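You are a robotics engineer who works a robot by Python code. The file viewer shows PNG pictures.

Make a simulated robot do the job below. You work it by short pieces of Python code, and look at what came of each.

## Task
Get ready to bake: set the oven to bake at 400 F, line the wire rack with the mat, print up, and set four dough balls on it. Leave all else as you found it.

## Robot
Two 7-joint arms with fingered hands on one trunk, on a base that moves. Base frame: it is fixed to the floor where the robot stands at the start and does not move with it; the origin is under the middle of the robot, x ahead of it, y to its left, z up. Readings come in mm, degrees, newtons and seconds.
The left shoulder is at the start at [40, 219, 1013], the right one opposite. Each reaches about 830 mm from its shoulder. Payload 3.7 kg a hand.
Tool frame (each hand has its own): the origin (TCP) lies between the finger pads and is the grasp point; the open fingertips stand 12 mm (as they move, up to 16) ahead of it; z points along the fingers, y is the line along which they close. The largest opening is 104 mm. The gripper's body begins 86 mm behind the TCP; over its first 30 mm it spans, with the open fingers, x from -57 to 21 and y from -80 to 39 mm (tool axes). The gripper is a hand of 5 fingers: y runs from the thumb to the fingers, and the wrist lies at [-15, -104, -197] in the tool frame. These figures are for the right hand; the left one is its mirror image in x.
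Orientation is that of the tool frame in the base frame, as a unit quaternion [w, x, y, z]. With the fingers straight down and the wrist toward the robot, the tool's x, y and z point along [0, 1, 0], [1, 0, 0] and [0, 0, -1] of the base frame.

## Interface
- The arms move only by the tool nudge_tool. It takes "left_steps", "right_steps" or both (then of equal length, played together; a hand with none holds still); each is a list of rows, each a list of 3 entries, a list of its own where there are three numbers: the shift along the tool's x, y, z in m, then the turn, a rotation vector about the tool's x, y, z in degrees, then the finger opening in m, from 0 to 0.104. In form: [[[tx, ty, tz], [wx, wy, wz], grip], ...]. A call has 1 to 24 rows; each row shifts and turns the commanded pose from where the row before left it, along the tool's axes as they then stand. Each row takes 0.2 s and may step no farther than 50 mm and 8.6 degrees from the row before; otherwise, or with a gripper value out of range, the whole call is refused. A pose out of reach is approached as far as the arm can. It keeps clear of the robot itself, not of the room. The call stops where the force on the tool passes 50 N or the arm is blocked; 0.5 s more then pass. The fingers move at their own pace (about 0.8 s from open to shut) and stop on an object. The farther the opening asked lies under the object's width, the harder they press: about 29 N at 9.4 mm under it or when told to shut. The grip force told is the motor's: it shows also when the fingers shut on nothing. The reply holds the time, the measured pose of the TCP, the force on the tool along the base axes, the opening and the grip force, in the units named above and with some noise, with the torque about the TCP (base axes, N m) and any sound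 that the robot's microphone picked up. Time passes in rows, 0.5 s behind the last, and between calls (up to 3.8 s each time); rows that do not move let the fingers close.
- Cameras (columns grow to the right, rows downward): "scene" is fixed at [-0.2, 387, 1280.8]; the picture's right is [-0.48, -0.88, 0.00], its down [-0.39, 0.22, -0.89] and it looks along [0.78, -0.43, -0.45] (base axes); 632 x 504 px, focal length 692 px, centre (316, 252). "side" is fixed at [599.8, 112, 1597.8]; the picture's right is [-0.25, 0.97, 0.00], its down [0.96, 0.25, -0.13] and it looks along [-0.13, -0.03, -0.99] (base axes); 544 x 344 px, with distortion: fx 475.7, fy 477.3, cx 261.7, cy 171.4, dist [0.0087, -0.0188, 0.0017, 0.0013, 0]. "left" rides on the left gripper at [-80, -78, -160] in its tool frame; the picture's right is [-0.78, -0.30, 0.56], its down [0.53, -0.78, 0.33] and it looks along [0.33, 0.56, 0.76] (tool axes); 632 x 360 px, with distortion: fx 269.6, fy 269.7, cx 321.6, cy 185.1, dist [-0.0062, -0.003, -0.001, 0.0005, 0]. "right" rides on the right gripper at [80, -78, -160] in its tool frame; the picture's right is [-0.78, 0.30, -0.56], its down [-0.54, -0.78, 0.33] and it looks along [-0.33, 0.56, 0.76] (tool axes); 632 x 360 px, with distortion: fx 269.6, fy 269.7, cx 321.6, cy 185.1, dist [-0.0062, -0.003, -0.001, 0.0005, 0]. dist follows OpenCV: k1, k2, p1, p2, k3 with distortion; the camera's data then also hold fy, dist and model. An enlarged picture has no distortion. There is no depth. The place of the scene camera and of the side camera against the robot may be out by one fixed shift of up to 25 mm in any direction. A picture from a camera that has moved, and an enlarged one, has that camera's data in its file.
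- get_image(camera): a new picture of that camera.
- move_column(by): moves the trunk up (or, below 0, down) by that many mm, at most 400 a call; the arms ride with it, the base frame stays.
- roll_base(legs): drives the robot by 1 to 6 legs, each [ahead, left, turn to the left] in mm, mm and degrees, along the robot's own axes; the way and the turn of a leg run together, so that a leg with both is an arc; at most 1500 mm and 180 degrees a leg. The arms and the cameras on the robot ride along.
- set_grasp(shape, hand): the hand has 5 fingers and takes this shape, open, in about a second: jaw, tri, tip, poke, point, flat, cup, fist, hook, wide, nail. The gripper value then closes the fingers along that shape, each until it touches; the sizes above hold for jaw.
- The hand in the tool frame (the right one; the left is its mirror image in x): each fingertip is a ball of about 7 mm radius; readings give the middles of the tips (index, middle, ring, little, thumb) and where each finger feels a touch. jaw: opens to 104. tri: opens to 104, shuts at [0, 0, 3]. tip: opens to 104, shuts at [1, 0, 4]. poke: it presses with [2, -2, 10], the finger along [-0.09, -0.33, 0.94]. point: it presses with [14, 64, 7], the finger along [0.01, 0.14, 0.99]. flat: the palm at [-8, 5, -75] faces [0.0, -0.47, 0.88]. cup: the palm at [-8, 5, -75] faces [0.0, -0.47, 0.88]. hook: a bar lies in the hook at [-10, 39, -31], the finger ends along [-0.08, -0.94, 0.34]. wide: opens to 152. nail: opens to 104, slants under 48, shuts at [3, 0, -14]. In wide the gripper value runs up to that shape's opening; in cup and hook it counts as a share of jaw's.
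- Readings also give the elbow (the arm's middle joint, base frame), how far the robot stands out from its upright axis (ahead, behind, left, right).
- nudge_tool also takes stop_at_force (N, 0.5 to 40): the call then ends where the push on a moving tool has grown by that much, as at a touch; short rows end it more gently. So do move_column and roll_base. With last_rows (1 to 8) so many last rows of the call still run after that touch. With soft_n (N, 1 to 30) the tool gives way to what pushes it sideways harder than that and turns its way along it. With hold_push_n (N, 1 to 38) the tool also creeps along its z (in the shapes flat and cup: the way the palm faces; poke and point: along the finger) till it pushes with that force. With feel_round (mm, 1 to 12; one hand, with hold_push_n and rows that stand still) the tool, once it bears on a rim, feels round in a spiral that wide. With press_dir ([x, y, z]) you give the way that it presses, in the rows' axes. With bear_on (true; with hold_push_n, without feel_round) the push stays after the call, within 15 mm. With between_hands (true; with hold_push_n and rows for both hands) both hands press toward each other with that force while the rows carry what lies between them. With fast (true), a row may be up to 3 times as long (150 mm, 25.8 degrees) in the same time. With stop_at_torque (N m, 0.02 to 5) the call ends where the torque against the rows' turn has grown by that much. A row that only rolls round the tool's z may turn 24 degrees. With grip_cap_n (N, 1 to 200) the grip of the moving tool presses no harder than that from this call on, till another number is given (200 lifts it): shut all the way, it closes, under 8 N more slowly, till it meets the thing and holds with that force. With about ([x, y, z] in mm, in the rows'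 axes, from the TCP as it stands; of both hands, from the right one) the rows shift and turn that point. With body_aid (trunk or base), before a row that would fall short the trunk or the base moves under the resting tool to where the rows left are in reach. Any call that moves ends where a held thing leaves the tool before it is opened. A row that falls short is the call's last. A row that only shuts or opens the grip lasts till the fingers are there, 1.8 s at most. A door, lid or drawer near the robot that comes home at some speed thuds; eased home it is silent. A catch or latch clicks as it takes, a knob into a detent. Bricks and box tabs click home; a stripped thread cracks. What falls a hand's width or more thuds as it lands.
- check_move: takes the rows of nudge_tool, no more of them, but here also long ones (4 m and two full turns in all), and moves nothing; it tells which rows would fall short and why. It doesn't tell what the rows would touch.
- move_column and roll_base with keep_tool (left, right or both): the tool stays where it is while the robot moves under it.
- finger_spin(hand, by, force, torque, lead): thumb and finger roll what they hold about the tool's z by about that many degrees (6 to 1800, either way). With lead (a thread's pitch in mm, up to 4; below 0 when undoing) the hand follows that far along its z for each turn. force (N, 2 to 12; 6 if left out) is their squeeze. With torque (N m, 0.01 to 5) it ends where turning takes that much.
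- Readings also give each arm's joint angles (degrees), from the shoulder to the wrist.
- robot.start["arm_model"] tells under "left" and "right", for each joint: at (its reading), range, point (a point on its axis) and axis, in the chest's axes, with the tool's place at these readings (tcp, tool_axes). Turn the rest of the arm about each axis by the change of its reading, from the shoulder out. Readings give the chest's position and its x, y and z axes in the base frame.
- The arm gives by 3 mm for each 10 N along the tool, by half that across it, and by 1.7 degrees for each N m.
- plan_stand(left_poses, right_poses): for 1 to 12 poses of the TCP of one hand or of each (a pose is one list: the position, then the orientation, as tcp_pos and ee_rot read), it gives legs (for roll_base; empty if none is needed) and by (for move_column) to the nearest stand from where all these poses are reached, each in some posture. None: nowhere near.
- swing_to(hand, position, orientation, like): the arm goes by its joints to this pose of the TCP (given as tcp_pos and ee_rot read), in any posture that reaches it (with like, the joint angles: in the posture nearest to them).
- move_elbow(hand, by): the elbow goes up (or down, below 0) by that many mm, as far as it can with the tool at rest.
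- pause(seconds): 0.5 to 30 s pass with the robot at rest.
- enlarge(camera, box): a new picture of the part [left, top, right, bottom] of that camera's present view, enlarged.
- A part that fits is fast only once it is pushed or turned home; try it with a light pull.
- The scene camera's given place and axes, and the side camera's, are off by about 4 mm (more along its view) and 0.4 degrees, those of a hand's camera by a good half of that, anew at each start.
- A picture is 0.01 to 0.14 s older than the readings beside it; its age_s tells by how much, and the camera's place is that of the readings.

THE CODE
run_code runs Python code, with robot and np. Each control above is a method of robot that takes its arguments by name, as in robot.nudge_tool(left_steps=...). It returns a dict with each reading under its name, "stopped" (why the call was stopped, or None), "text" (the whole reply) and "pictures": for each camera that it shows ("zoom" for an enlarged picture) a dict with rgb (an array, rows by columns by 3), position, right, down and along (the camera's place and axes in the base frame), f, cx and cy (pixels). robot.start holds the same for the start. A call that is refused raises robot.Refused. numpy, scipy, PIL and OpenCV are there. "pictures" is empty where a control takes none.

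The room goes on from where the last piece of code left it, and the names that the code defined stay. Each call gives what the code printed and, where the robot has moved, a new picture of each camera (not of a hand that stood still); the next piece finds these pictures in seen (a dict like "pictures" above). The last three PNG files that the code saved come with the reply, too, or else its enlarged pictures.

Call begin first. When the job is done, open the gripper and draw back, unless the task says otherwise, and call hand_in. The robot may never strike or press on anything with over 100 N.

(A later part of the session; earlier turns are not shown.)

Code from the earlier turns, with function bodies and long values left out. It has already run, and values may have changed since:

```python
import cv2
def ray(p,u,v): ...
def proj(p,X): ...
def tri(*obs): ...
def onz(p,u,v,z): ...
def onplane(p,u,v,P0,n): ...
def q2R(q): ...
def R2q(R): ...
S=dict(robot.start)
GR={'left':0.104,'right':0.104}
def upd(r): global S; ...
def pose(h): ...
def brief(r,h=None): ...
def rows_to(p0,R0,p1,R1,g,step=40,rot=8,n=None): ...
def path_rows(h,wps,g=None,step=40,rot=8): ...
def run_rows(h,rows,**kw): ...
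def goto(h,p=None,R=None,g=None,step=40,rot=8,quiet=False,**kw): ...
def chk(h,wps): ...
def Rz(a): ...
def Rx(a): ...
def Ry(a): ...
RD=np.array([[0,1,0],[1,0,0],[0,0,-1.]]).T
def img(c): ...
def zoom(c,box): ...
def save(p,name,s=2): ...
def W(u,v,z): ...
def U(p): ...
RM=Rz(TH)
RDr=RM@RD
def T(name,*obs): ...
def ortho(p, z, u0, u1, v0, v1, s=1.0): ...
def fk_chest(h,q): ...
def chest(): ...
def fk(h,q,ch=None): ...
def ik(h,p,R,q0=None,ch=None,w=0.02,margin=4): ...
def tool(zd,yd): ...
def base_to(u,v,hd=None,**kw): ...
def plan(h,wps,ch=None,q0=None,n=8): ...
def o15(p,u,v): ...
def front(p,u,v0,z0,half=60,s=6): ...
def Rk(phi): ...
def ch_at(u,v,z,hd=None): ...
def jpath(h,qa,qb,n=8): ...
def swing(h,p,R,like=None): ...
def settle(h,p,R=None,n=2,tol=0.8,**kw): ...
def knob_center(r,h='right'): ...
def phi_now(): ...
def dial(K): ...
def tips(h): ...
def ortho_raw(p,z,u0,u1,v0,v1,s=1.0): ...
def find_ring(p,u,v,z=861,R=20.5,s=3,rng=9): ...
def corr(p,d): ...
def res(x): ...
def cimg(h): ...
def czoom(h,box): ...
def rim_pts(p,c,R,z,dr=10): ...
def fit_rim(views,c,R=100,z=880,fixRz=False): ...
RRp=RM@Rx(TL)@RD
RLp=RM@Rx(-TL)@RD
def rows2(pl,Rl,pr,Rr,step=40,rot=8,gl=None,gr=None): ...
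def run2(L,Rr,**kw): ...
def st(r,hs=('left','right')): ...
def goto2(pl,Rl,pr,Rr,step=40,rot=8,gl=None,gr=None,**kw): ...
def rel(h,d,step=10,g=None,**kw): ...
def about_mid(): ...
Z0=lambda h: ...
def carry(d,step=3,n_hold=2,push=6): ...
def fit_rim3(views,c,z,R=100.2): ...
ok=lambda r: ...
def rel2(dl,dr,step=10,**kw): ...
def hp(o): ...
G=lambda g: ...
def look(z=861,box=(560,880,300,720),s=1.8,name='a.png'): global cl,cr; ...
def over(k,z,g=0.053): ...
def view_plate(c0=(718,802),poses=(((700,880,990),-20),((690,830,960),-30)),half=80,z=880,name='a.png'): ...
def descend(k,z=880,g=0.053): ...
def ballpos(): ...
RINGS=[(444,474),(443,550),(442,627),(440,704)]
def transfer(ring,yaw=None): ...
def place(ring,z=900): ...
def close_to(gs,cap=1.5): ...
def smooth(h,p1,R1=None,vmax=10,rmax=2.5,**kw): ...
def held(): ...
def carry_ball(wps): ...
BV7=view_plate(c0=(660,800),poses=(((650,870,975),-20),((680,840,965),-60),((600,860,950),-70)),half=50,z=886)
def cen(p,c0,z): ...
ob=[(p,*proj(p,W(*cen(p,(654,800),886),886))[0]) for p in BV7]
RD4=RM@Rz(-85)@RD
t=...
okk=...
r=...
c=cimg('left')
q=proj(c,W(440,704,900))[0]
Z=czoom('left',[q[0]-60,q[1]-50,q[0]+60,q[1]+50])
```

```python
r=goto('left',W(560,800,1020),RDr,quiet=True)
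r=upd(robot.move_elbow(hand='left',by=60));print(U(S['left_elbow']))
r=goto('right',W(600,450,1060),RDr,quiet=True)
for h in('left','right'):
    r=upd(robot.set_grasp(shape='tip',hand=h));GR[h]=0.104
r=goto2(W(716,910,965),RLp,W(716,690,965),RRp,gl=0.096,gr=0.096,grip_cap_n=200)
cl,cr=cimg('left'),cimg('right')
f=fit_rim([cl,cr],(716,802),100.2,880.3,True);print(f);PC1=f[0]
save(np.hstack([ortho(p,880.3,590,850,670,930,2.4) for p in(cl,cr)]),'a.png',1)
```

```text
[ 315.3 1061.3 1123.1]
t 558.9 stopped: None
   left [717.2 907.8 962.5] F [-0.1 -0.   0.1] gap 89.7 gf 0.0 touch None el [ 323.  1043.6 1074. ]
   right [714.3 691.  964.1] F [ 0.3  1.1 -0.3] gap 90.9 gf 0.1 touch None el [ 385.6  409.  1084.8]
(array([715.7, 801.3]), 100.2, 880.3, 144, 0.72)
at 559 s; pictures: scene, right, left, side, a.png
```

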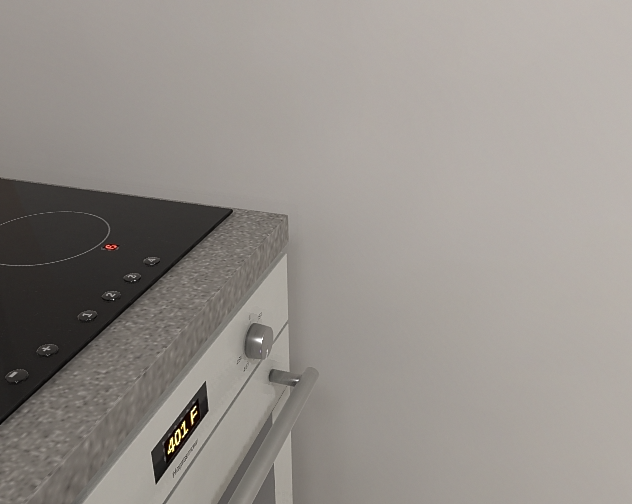

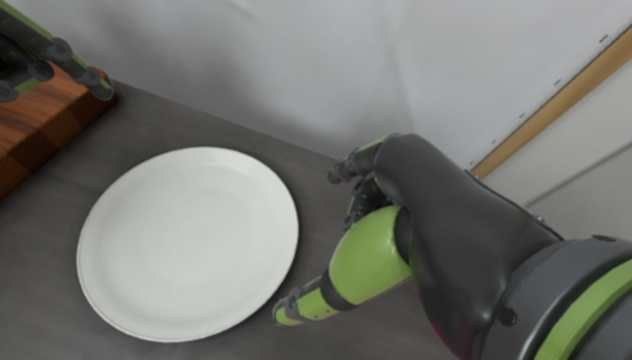

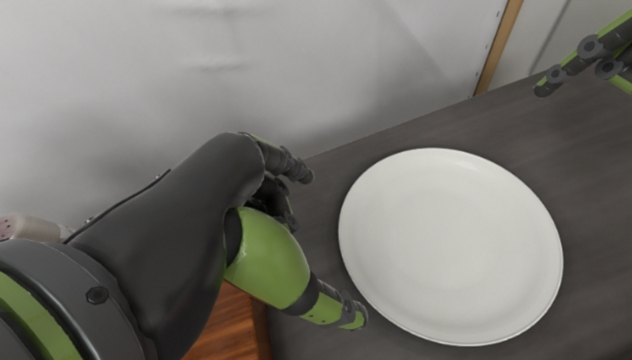

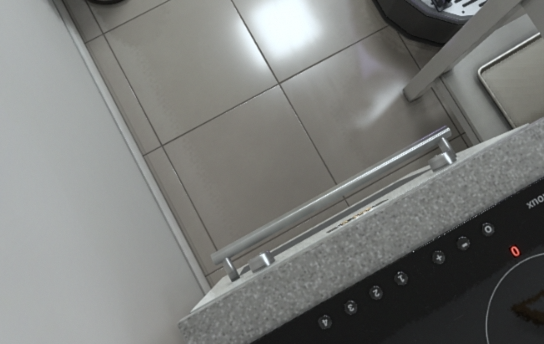

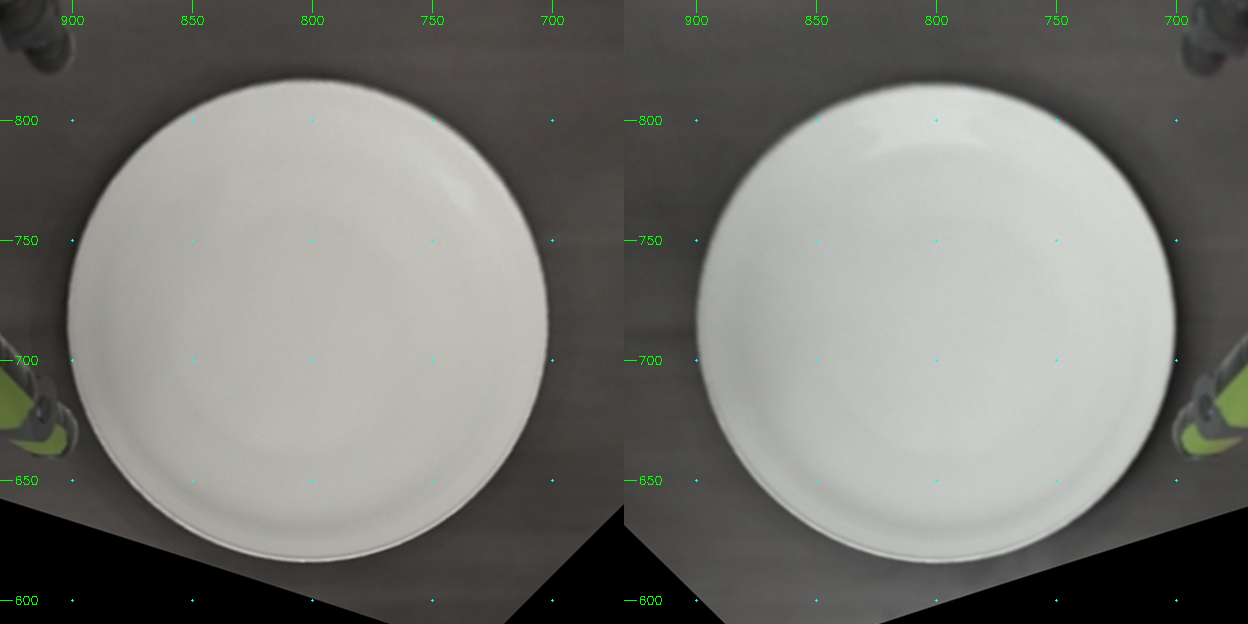

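```python
r=goto2(W(717,903,900),RLp,W(717,699,900),RRp,step=12)
r=goto2(W(717,903,882),RLp,W(717,699,882),RRp,step=5,stop_at_force=3)
for h,v,z,R in(('left',903,872),('right',699,873)) and (('left',903,872,RLp),('right',699,873,RRp)):
    r=goto(h,W(717,v,z),R,step=1.5,quiet=True,stop_at_force=2);st(r,[h]);print(tips(h)[[0,4]])
r=rel2((0,-9,0),(0,9,0),step=1.5,stop_at_force=3)
r=run2([Z0('left')]*8,[Z0('right')]*8,between_hands=True,hold_push_n=6,about=about_mid());st(r)
print(tips('left')[[0,4]],tips('right')[[0,4]])
nt=lambda h: sum(t is not None for t in (r.get(h+'_touch') or []))
if nt('left')==2 and nt('right')==2:
    r=carry((0,0,14),step=2,n_hold=3,push=6)
    cl,cr=cimg('left'),cimg('right');print(fit_rim3([cl,cr],PC1,892))
```

```text
t 563.7 stopped: None
   left [714.3 901.4 901.4] F [-0.8  0.  -0.3] gap 89.7 gf 0.0 touch None el [ 319.6 1045.5 1044.2]
   right [716.1 697.9 900.4] F [0.3 0.4 1.1] gap 90.9 gf 0.0 touch None el [ 380.6  415.7 1055.5]
t 565.0 stopped: None
   left [717.4 904.4 881.6] F [-0.2 -0.4 -0.3] gap 89.7 gf 0.1 touch None el [ 318.9 1038.5 1035.1]
   right [717.5 700.4 881.1] F [-0.7 -0.3  0.6] gap 90.9 gf 0.1 touch None el [ 379.3  418.3 1045.4]
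t 566.9 stopped: None
   left [716.3 902.6 873.3] F [-0.8 -0.1  0.5] gap 89.7 gf 0.0 touch None el [ 317.4 1040.3 1031.5]
[[770.2 902.3 870.5]
 [660.3 901.6 870.9]]
t 568.7 stopped: None
   right [716.7 698.6 873.5] F [ 0.2 -0.3 -0.1] gap 90.9 gf 0.0 touch None el [ 377.1  419.2 1038.3]
[[771.2 701.6 871.7]
 [661.3 698.7 871.3]]
t 570.5 stopped: None
   left [716.2 893.4 873.1] F [ 0.4 -0.1  0.5] gap 89.7 gf 0.1 touch None el [ 319.  1037.6 1030.5]
   right [716.  708.3 873. ] F [-0.1 -0.1 -0.1] gap 90.9 gf 0.0 touch None el [ 378.8  429.5 1041.2]
t 572.6 stopped: None
   left [716.7 886.3 872.7] F [-0.3  3.7 -0.2] gap 87.8 gf 0.1 touch [[-4.9, 49.3, -6.3], None, None, None, [-5.2, -52.1, -6.6]] el [ 322.  1037.2 1027.9]
   right [718.5 713.9 873.4] F [ 0.  -3.3 -0.2] gap 87.2 gf 0.1 touch [[4.9, 49.0, -6.7], None, None, None, [3.8, -51.8, -6.7]] el [ 378.5  435.9 1039.2]
[[768.6 885.  869.2]
 [660.7 885.  870.1]] [[770.1 714.6 868.8]
 [662.9 713.9 871.3]]
t 575.2 stopped: None
   left [716.6 890.  885.2] F [ 0.1  6.3 -1.8] gap 87.9 gf 0.1 touch [[-6.2, 44.6, -4.6], None, None, None, [-6.3, -53.4, -6.5]] el [ 320.9 1037.7 1033.9]
   right [718.7 713.2 884.2] F [-0.2 -6.1 -2. ] gap 88.0 gf 0.0 touch [[5.6, 45.0, -5.0], None, None, None, [5.4, -53.1, -7.0]] el [ 378.3  431.2 1044.9]
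(array([715.2, 800.1, 892.4,  -1. ,   1.3]), 90, np.float64(0.9138812696401075))
at 575 s; pictures: scene, right, left, side
```

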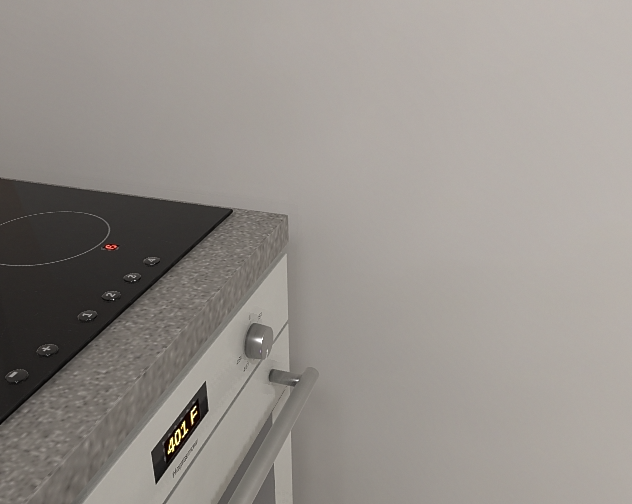

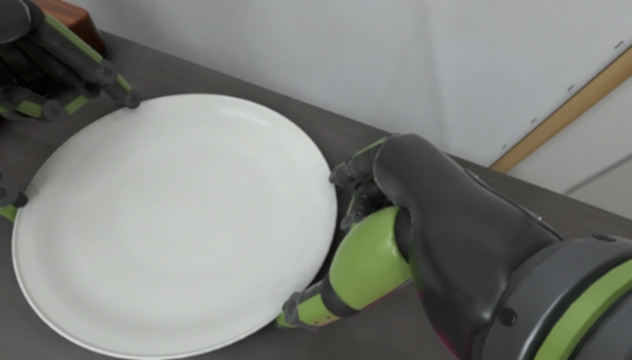

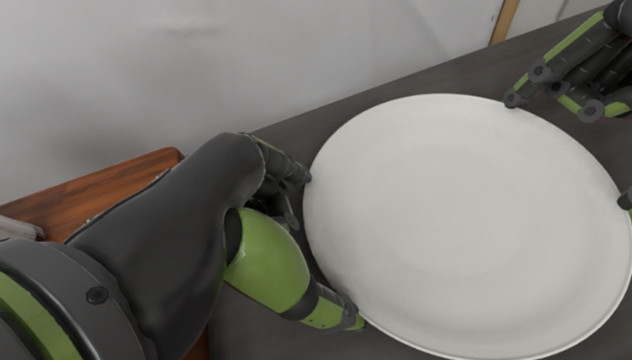

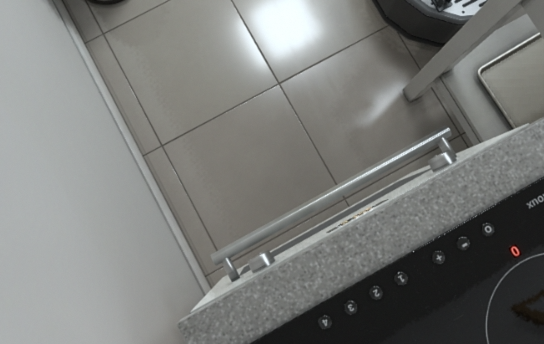

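```python
ok=lambda r: (not r['stopped']) and r.get('left_touch') and r.get('right_touch') and U(r['left_mean force'])[2]+U(r['right_mean force'])[2]<-2.2
for k in range(3):
    r=carry((1.2,-100,0),step=8,push=6,n_hold=3)
    if not ok(r): break
else:
    r=carry((0,0,-9),step=2,push=6,n_hold=3)
    for k in range(4):
        w=U(r['left_mean force'])[2]+U(r['right_mean force'])[2]
        if w>-1.6 or min(pose('left')[0][2],pose('right')[0][2])<871.3: break
        r=carry((0,0,-2.0),step=1,push=6,n_hold=4)
    print(tips('left')[[0,4]],tips('right')[[0,4]])
cl,cr=cimg('left'),cimg('right');print(fit_rim3([cl,cr],(719,500),881))
```

```text
t 580.9 stopped: None
   left [719.  787.5 884.5] F [ 0.5  5.9 -1.6] gap 87.3 gf 0.0 touch [[-6.0, 42.7, -5.4], None, None, None, [-6.1, -52.0, -7.2]] el [ 342.8 1001.7 1027.1]
   right [719.6 611.5 885.4] F [-0.5 -6.3 -1.8] gap 88.0 gf 0.0 touch [[6.2, 46.2, -3.6], None, None, None, [4.9, -52.4, -6.9]] el [ 367.   349.5 1031.3]
t 584.7 stopped: None
   left [717.9 686.6 886.5] F [ 0.2  5.9 -1.7] gap 85.5 gf 0.1 touch [[-6.3, 43.7, -5.9], None, None, None, [-5.8, -51.6, -8.0]] el [ 361.3  940.  1026.9]
   right [720.1 510.9 885.9] F [-0.1 -6.1 -1.3] gap 86.0 gf 0.1 touch [[6.0, 43.5, -4.6], None, None, None, [5.0, -51.7, -7.3]] el [ 349.1  293.4 1027.1]
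t 588.2 stopped: None
   left [719.7 588.7 887. ] F [-0.   5.6 -1.6] gap 86.8 gf 0.0 touch [[-6.8, 44.6, -5.9], None, None, None, [-6.0, -50.9, -7.9]] el [ 377.9  861.3 1034.5]
   right [720.9 409.3 885.4] F [ 0.2 -5.9 -1.7] gap 86.7 gf 0.1 touch [[5.3, 42.5, -4.9], None, None, None, [6.4, -51.5, -6.8]] el [ 328.3  253.1 1024.3]
t 590.3 stopped: None
   left [721.1 587.8 876.7] F [ 0.2  6.3 -1.2] gap 85.0 gf 0.1 touch [[-5.9, 44.5, -6.7], None, None, None, [-6.9, -52.1, -7.9]] el [ 373.4  857.2 1031.5]
   right [722.2 409.8 876.5] F [-0.3 -6.3 -1.7] gap 87.1 gf 0.1 touch [[6.2, 45.4, -5.0], None, None, None, [5.9, -51.3, -5.9]] el [ 326.1  258.7 1021.7]
t 592.1 stopped: None
   left [721.1 589.4 876.6] F [ 0.3  6.2 -1.7] gap 85.5 gf 0.1 touch [[-5.5, 45.1, -5.1], None, None, None, [-5.7, -50.6, -8.0]] el [ 373.7  859.7 1032.7]
   right [721.9 410.5 874.9] F [-0.6 -6.1 -1.7] gap 87.0 gf 0.0 touch [[6.5, 45.5, -4.9], None, None, None, [5.4, -50.9, -8.2]] el [ 326.   259.4 1021.3]
t 593.4 stopped: None
   left [720.3 588.3 873.5] F [ 0.3  6.5 -1.3] gap 86.9 gf 0.0 touch [[-5.7, 43.5, -6.1], None, None, None, [-6.3, -51.0, -7.8]] el [ 376.8  863.4 1034.3]
   right [721.9 409.5 874.2] F [-0.2 -6.1 -1.8] gap 85.2 gf 0.1 touch [[6.5, 44.5, -5.9], None, None, None, [5.0, -51.3, -7.8]] el [ 327.5  258.7 1021.6]
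t 595.2 stopped: None
   left [719.9 586.9 871.3] F [ 0.5  5.6 -1. ] gap 85.8 gf 0.2 touch [[-5.9, 44.1, -6.8], None, None, None, [-5.9, -51.0, -8.3]] el [ 378.8  858.7 1027.1]
   right [721.5 411.4 871.8] F [-0.3 -5.9 -1. ] gap 84.0 gf 0.1 touch [[6.3, 46.2, -5.8], None, None, None, [5.6, -50.9, -7.3]] el [ 325.6  259.  1017.8]
t 596.5 stopped: None
   left [719.8 586.9 870.9] F [0.7 6.3 0.5] gap 87.0 gf 0.0 touch [[-4.6, 44.9, -2.8], None, None, None, [-5.7, -51.2, -8.1]] el [ 375.2  857.6 1027. ]
   right [721.6 411.2 871.3] F [-0.2 -5.8  0.8] gap 85.0 gf 0.1 touch [[5.1, 45.8, -4.1], None, None, None, [4.9, -51.2, -8.1]] el [ 324.9  260.9 1020.5]
[[766.2 585.2 867.1]
 [664.4 586.3 868.9]] [[769.1 414.1 867.1]
 [668.2 411.7 869.7]]
(array([ 7.171e+02,  4.978e+02,  8.790e+02, -0.000e+00,  2.000e-01]), 79, np.float64(0.2519704005910057))
at 597 s; pictures: scene, right, left, side
```

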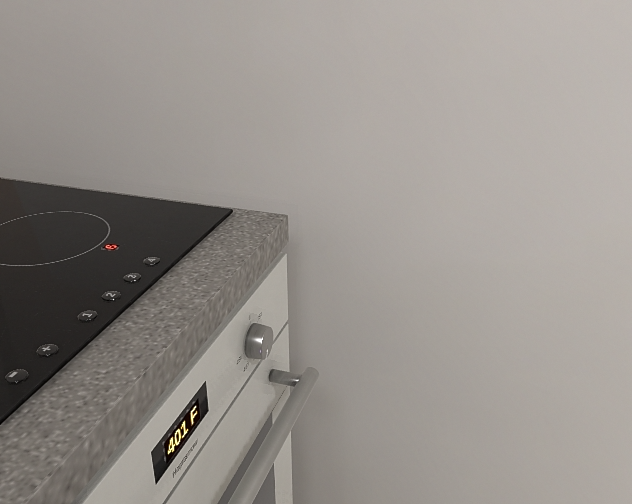

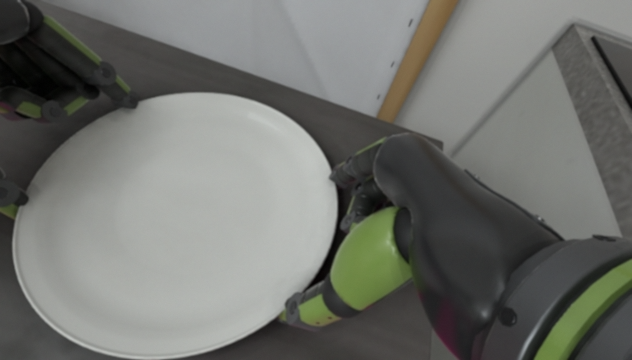

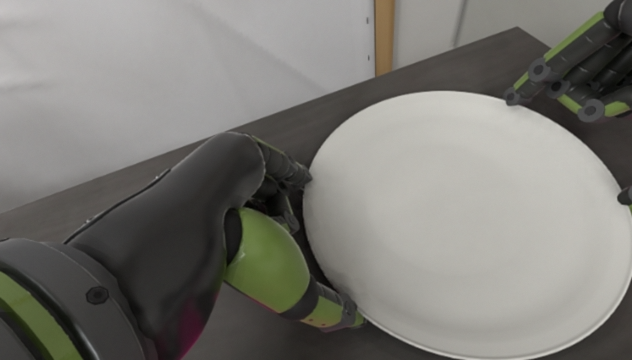

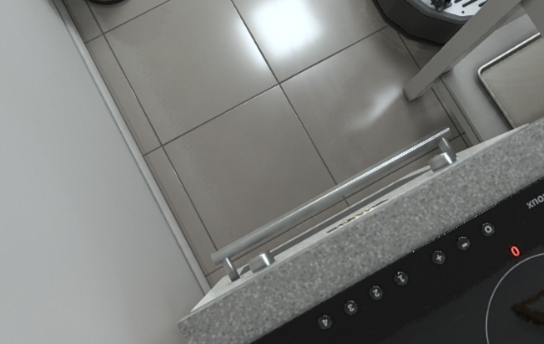

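```python
r=rel2((0,16,1.5),(0,-16,1.5),step=2)
r=rel2((0,8,35),(0,-8,35),step=6)
r=goto2(W(640,720,1080),RDr,W(640,380,1080),RDr,gl=0.104,gr=0.104)
r=upd(robot.move_column(by=40))
r=goto2(W(470,770,1130),RM@Rz(-25)@RD,W(470,400,1130),RM@Rz(15)@RD)
cl,cr=cimg('left'),cimg('right')
print(fit_rim([cl,cr],(717,498),100.2,880,True))
save(np.hstack([ortho(p,884,270,880,300,860,1.3) for p in(cl,cr)]),'a.png',1)
q=proj(cl,[W(442,v,900) for v in(474,704)]);print(q)
Z=czoom('left',[max(0,q[:,0].min()-50),max(0,q[:,1].min()-40),min(632,q[:,0].max()+50),min(360,q[:,1].max()+40)]);save(Z,'b.png',1.5)
```

```text
t 601.5 stopped: None
   left [719.4 598.4 872.1] F [ 0.5 -0.2 -0.3] gap 94.8 gf 0.0 touch None el [ 374.3  872.1 1025.6]
   right [721.4 400.8 873.2] F [ 0.1  0.4 -0.7] gap 93.2 gf 0.1 touch None el [ 323.8  257.7 1020.6]
t 603.7 stopped: None
   left [717.  610.2 907. ] F [-0.   0.6 -0.1] gap 94.9 gf 0.0 touch None el [ 379.5  885.4 1032.4]
   right [722.4 391.7 907. ] F [ 0.  -0.4  0.1] gap 93.2 gf 0.0 touch None el [ 327.7  251.7 1029.9]
t 605.5 stopped: None
   left [ 640.2  717.4 1081. ] F [0.2 0.2 0.6] gap 100.1 gf 0.1 touch None el [ 375.5  942.7 1145. ]
   right [ 638.8  380.9 1079.8] F [0.3 0.2 0.3] gap 102.1 gf 0.1 touch None el [ 320.9  231.  1128.5]
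t 608.7 stopped: None
   left [ 469.   771.5 1130.3] F [ 0.4 -0.3  0.5] gap 100.1 gf 0.1 touch None el [ 311.9 1063.6 1164.3]
   right [ 469.4  400.6 1129.6] F [-0.8 -0.2  0.1] gap 102.1 gf 0.2 touch None el [ 244.1  155.1 1157.5]
(array([716.9, 495.7]), 100.2, 880, 144, 0.81)
[[577.09160852  90.99551939]
 [464.80950112 239.51443047]]
at 609 s; pictures: scene, right, left, side, a.png, b.png
```

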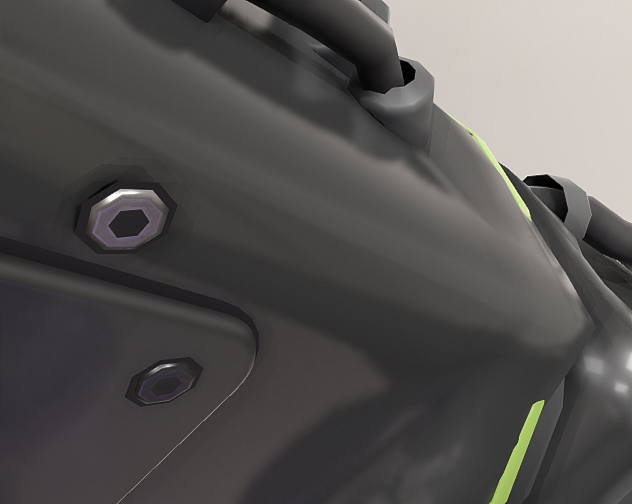

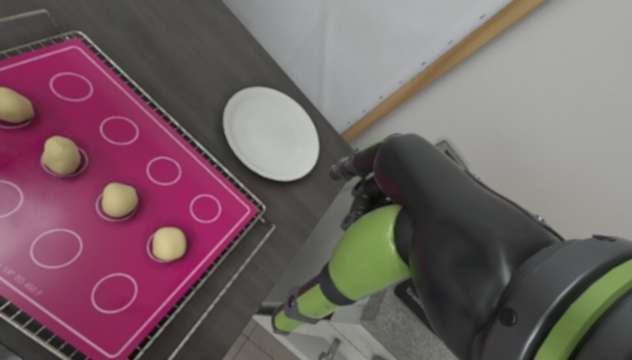

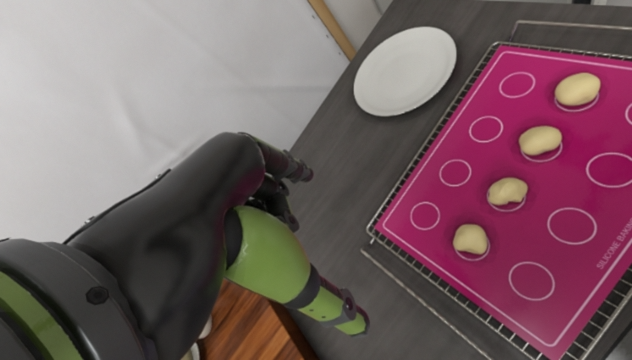

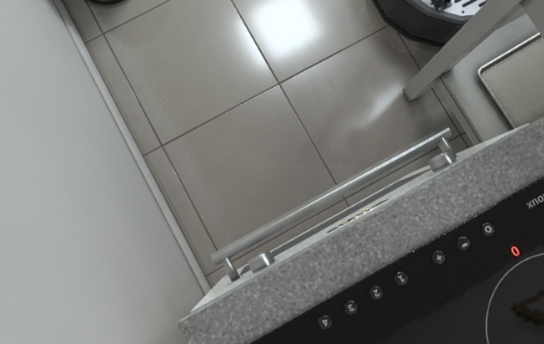

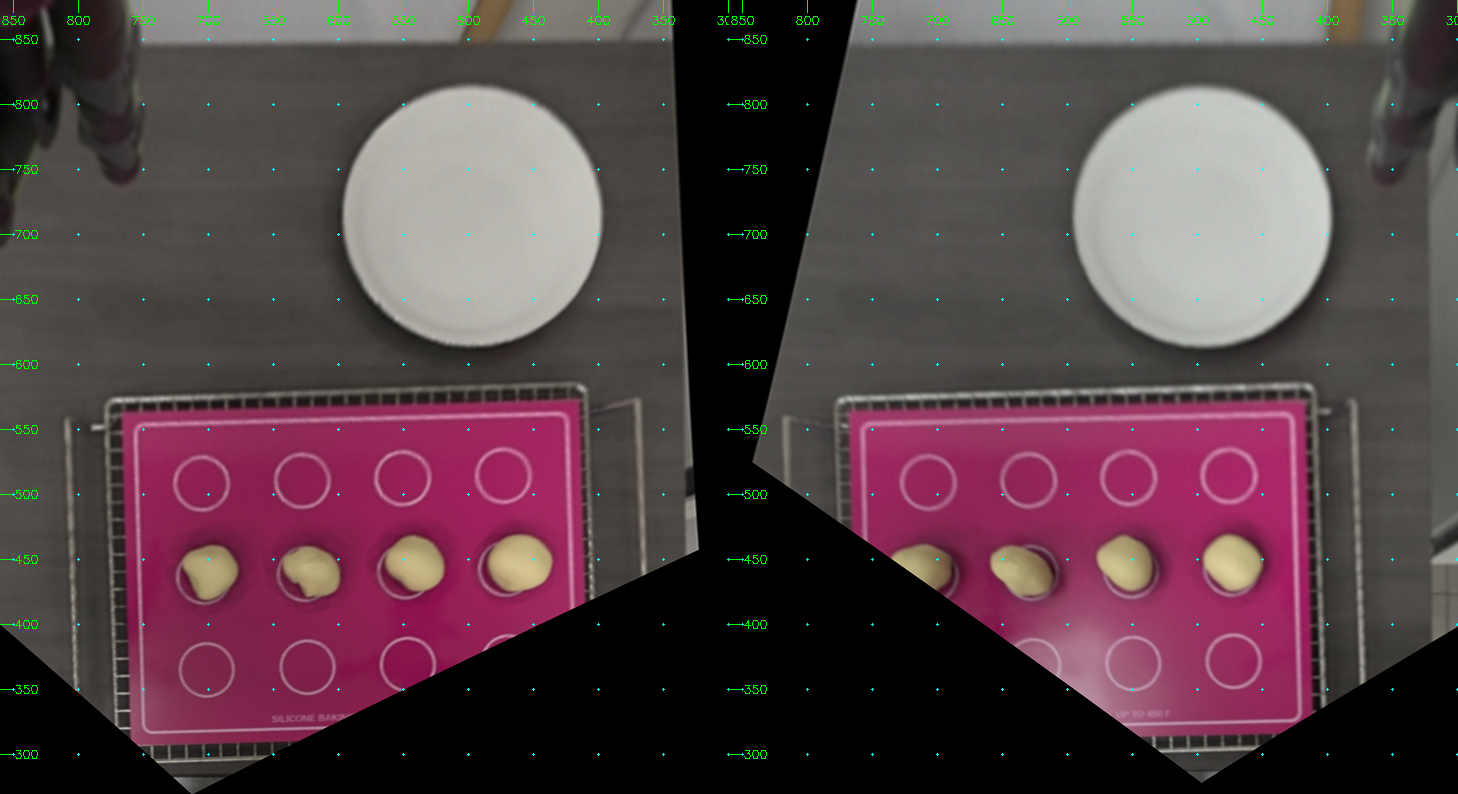

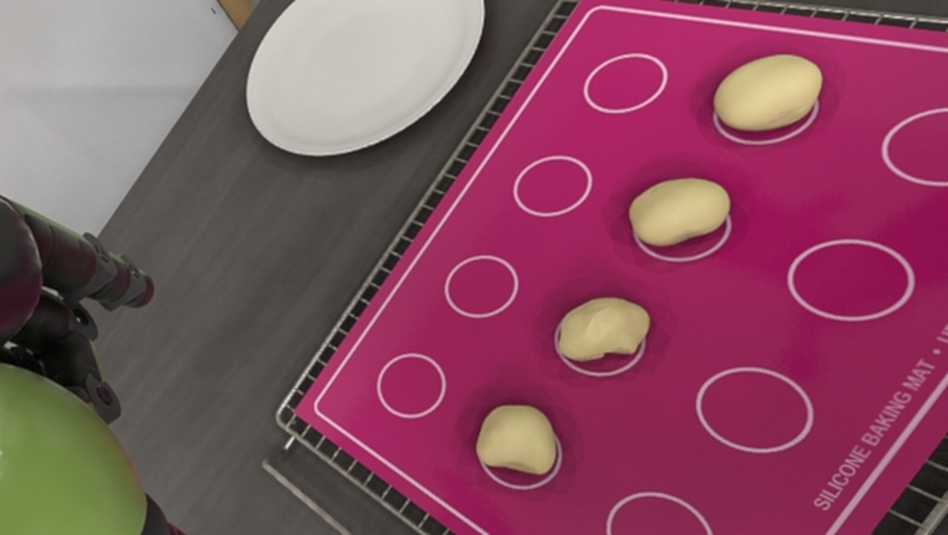

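```python
r=goto('right',W(430,250,1130),RDr,quiet=True)
FV=[]
for p,R in(((520,700,1020),RDr),((520,590,1020),RDr),((400,720,1000),RM@Ry(-30)@RD)):
    t=chk('left',[(W(*p),R)]).split('\n')[0]
    if 'every row' not in t: print(t);continue
    r=goto('left',W(*p),R,quiet=True);c=cimg('left');print(U(c['position']));FV.append(c)
    q=proj(c,W(442,627 if p[1]>600 else 512,900))[0];print(q)
    FV[-1]=czoom('left',[max(0,q[0]-110),max(0,q[1]-90),min(632,q[0]+110),min(360,q[1]+90)])
save(np.vstack([ortho(p,902,390,500,430,750,3) for p in FV]),'a.png',1)
```

```text
[ 441.3  617.5 1178.2]
[506.99123456 305.44630389]
[ 442.5  507.5 1177.9]
[512.11691838 303.82586113]
left hand would fall short: row 1 (row 1: joint 4 at its end (1 is at the shoulder); short by 33.0 mm and 5.0 degrees; the last pose is in reach with the trunk moved by -200.0 mm; with body_aid the robot looks for a place from which the rows are in reach)
at 614 s; pictures: scene, right, left, side, a.png
```

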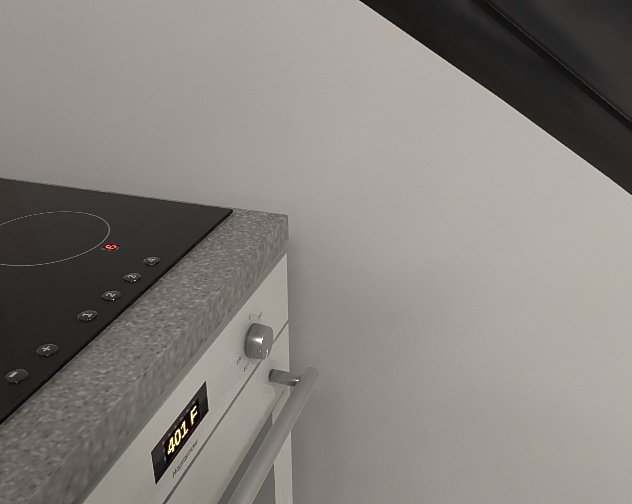

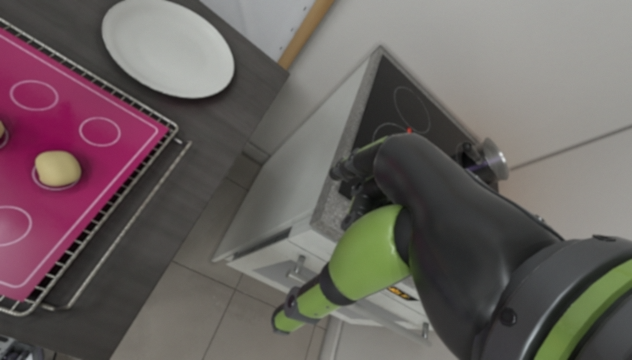

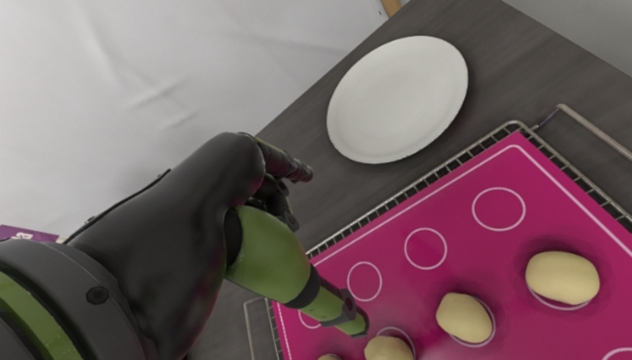

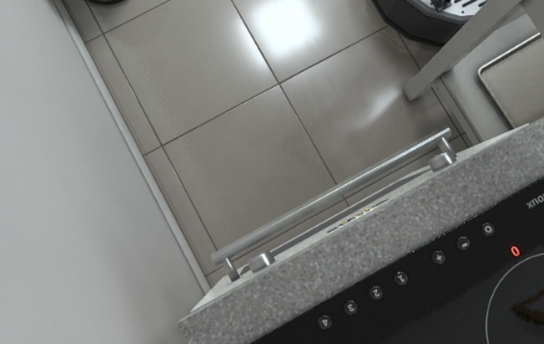

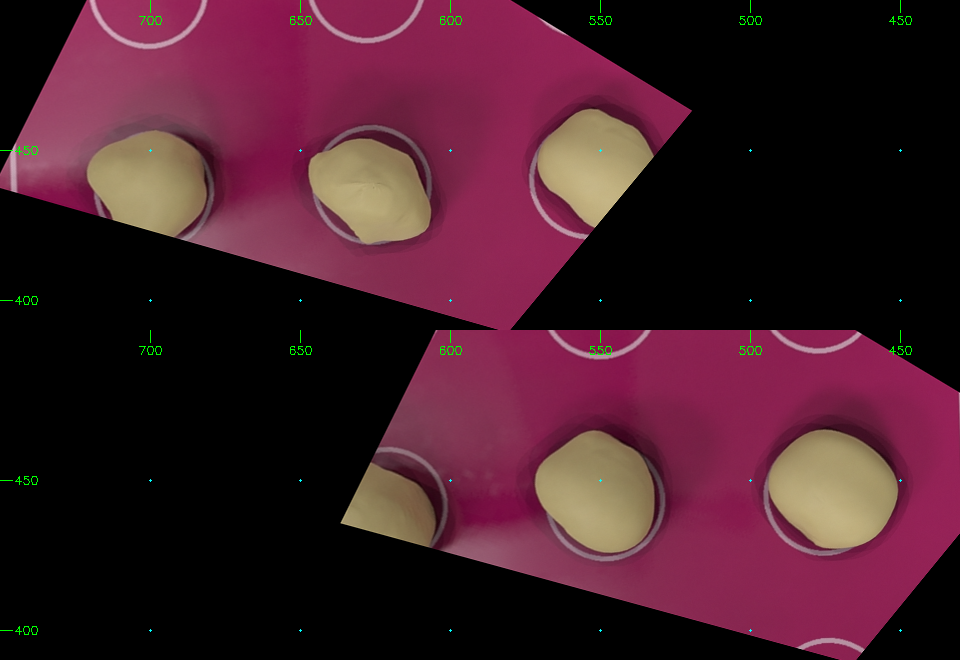

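```python
r=goto('left',W(480,720,1090),RDr,quiet=True)
r=base_to(-220,560);st(r)
r=upd(robot.move_column(by=-60))
Rs=RM@Rz(-15)@Ry(-45)@RD
t=chk('left',[(W(300,730,945),Rs)]).split('\n')[0];print(t)
if 'every row' in t:
    r=goto('left',W(300,730,945),Rs,quiet=True,step=25);st(r,['left'])
    c=cimg('left');print(U(c['position']));q=proj(c,[W(442,v,902) for v in(474,704)]);print(q)
    Z=czoom('left',[max(0,q[:,0].min()-40),max(0,q[:,1].min()-40),min(632,q[:,0].max()+40),min(360,q[:,1].max()+40)])
    vs=np.arange(750,430,-1/3);zs=np.arange(950,860,-1/3);ZZ,VV=np.meshgrid(zs,vs,indexing='ij')
    px=proj(Z,np.stack([np.full_like(ZZ,441),VV,ZZ],-1).reshape(-1,3)@RM.T).reshape(len(zs),len(vs),2).astype(np.float32)
    o=np.ascontiguousarray(cv2.remap(Z['rgb'],px[...,0],px[...,1],cv2.INTER_CUBIC))
    for z in range(870,950,10): cv2.line(o,(0,(950-z)*3),(15,(950-z)*3),(0,255,0),1);cv2.putText(o,str(z),(17,(950-z)*3+4),0,0.4,(0,255,0),1)
    save(o,'a.png',1.3)
```

```text
base [-218.4  564.1    0. ] 43.1 None
t 617.3 stopped: None
   left [ 232.4  644.  1091. ] F [-0.4  0.8 -0.2] gap 100.1 gf 0.1 touch None el [  89.7  937.8 1204.7]
   right [ 182.2  170.9 1129.9] F [ 0.3  0.4 -0.5] gap 102.1 gf 0.1 touch None el [-119.2   32.1 1149.5]
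every row is in reach
t 620.4 stopped: None
   left [299.4 729.5 943.4] F [ 0.2 -0.6 -0.6] gap 100.1 gf 0.0 touch None el [ -41.2 1060.5 1035.4]
[ 116.4  694.1 1000.6]
[[511.05903236  92.96103144]
 [354.76757354 207.91353517]]
at 620 s; pictures: scene, right, left, side, a.png
```

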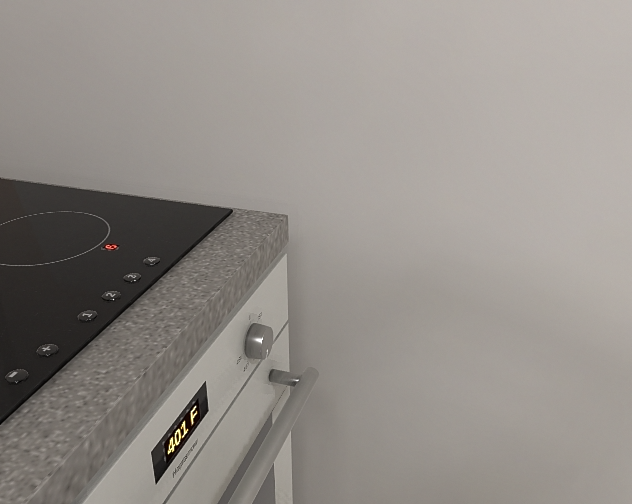

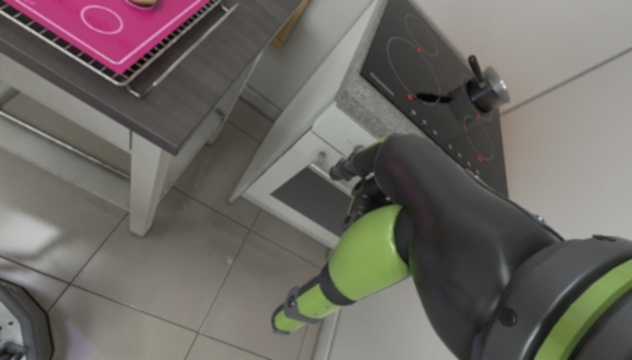

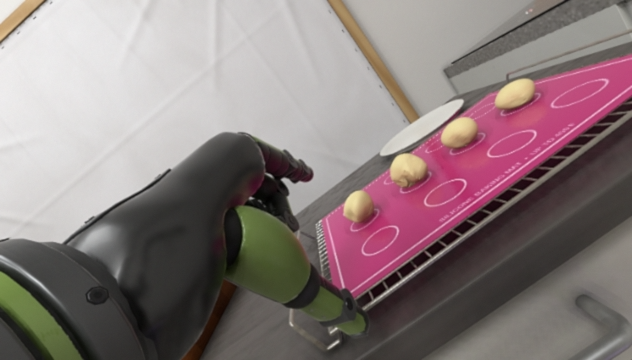

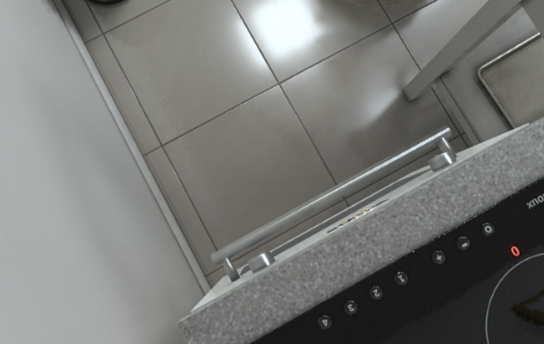

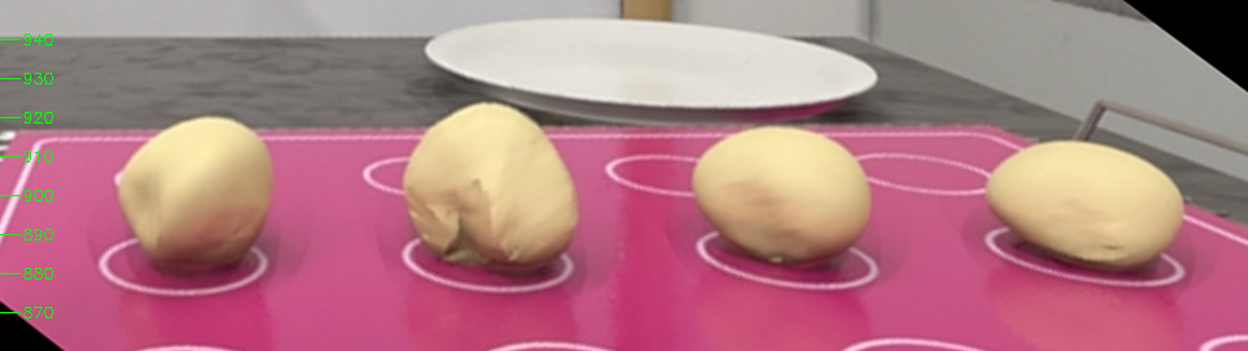

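```python
r=goto('left',W(200,760,1060),RDr,quiet=True)
Rv=RM@Rz(-10)@Ry(-25)@RD
t=chk('right',[(W(270,60,950),Rv)]).split('\n')[0];print(t)
r=goto('right',W(270,60,950),Rv,quiet=True);st(r)
c=cimg('right');q=proj(c,W(545,0.7,806.3))[0];print(q)
Z=czoom('right',[q[0]-40,q[1]-35,q[0]+40,q[1]+35]);save(front(Z,541,0.7,806.3),'a.png',1)
ZS=zoom('scene',[130,280,330,500]);save(ZS,'b.png',1.4)
r=goto('right',W(200,250,1060),RDr,quiet=True)
for h in('left','right'): r=upd(robot.set_grasp(shape='jaw',hand=h))
r=upd(robot.pause(seconds=3));st(r)
```

```text
every row is in reach
t 624.2 stopped: None
   left [ 200.9  759.  1059.8] F [0.3 0.3 0.2] gap 100.1 gf 0.1 touch None el [   2.4 1032.5 1148. ]
   right [270.2  60.  949.6] F [-0.4  0.6  0.1] gap 102.1 gf 0.2 touch None el [-199.3   25.  1101.7]
[280.90738871 169.74768184]
t 631.1 stopped: None
   left [ 200.9  759.8 1058.9] F [-0.  -0.1 -0. ] gap 102.8 gf 0.1 touch None el [   3.4 1031.1 1154.5]
   right [ 203.   249.8 1059. ] F [-0.1 -0.  -0. ] gap 101.0 gf 0.0 touch None el [ -53.8   50.8 1083.9]
at 631 s; pictures: scene, right, left, side, a.png, b.png
```

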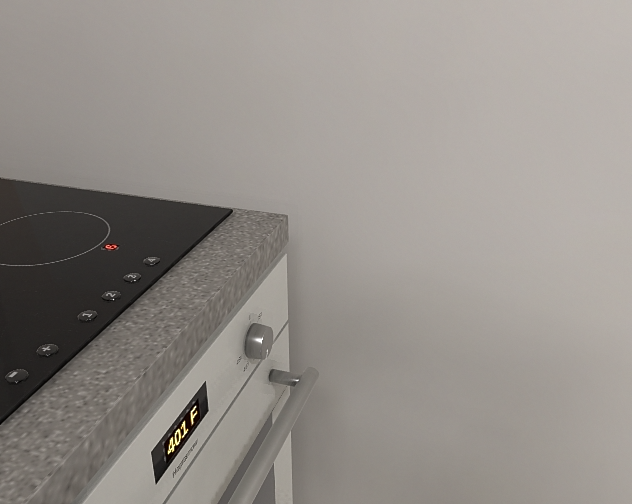

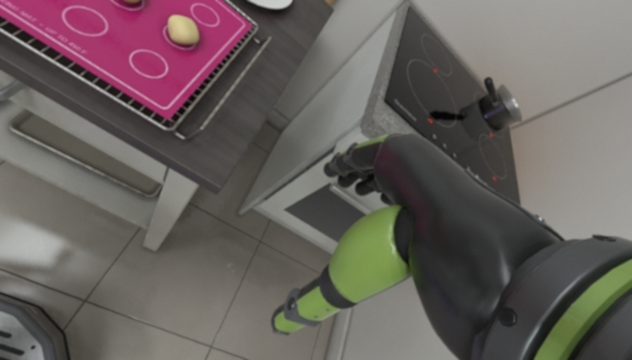

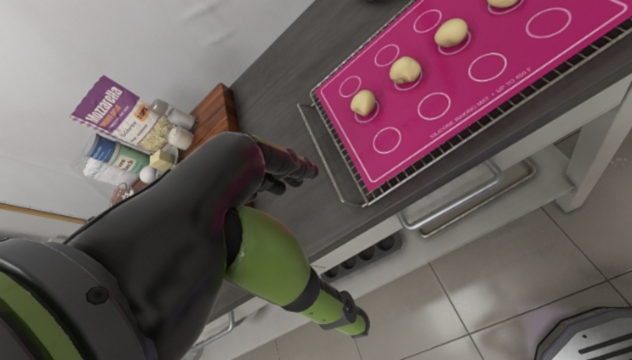

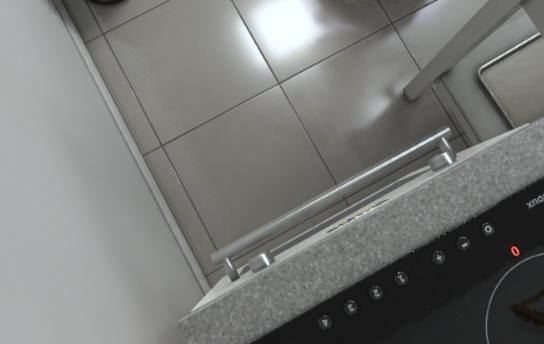

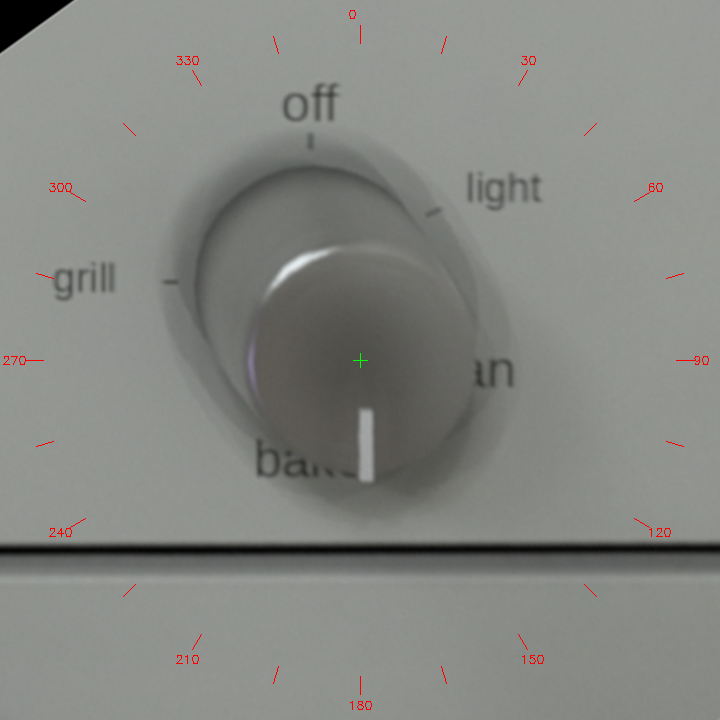

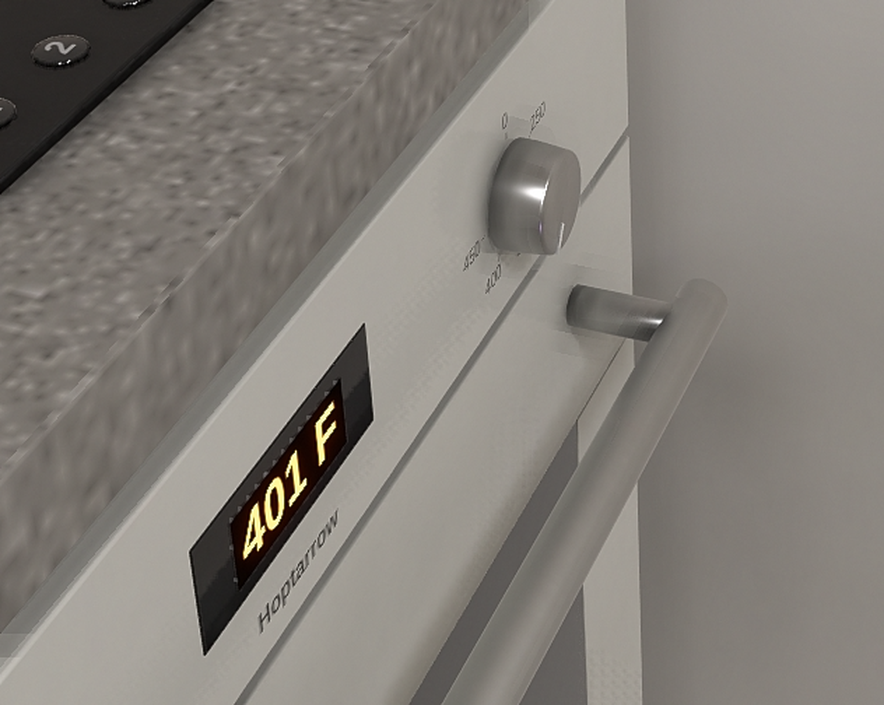

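Request:
hand_in()

```text
Handed in.
```

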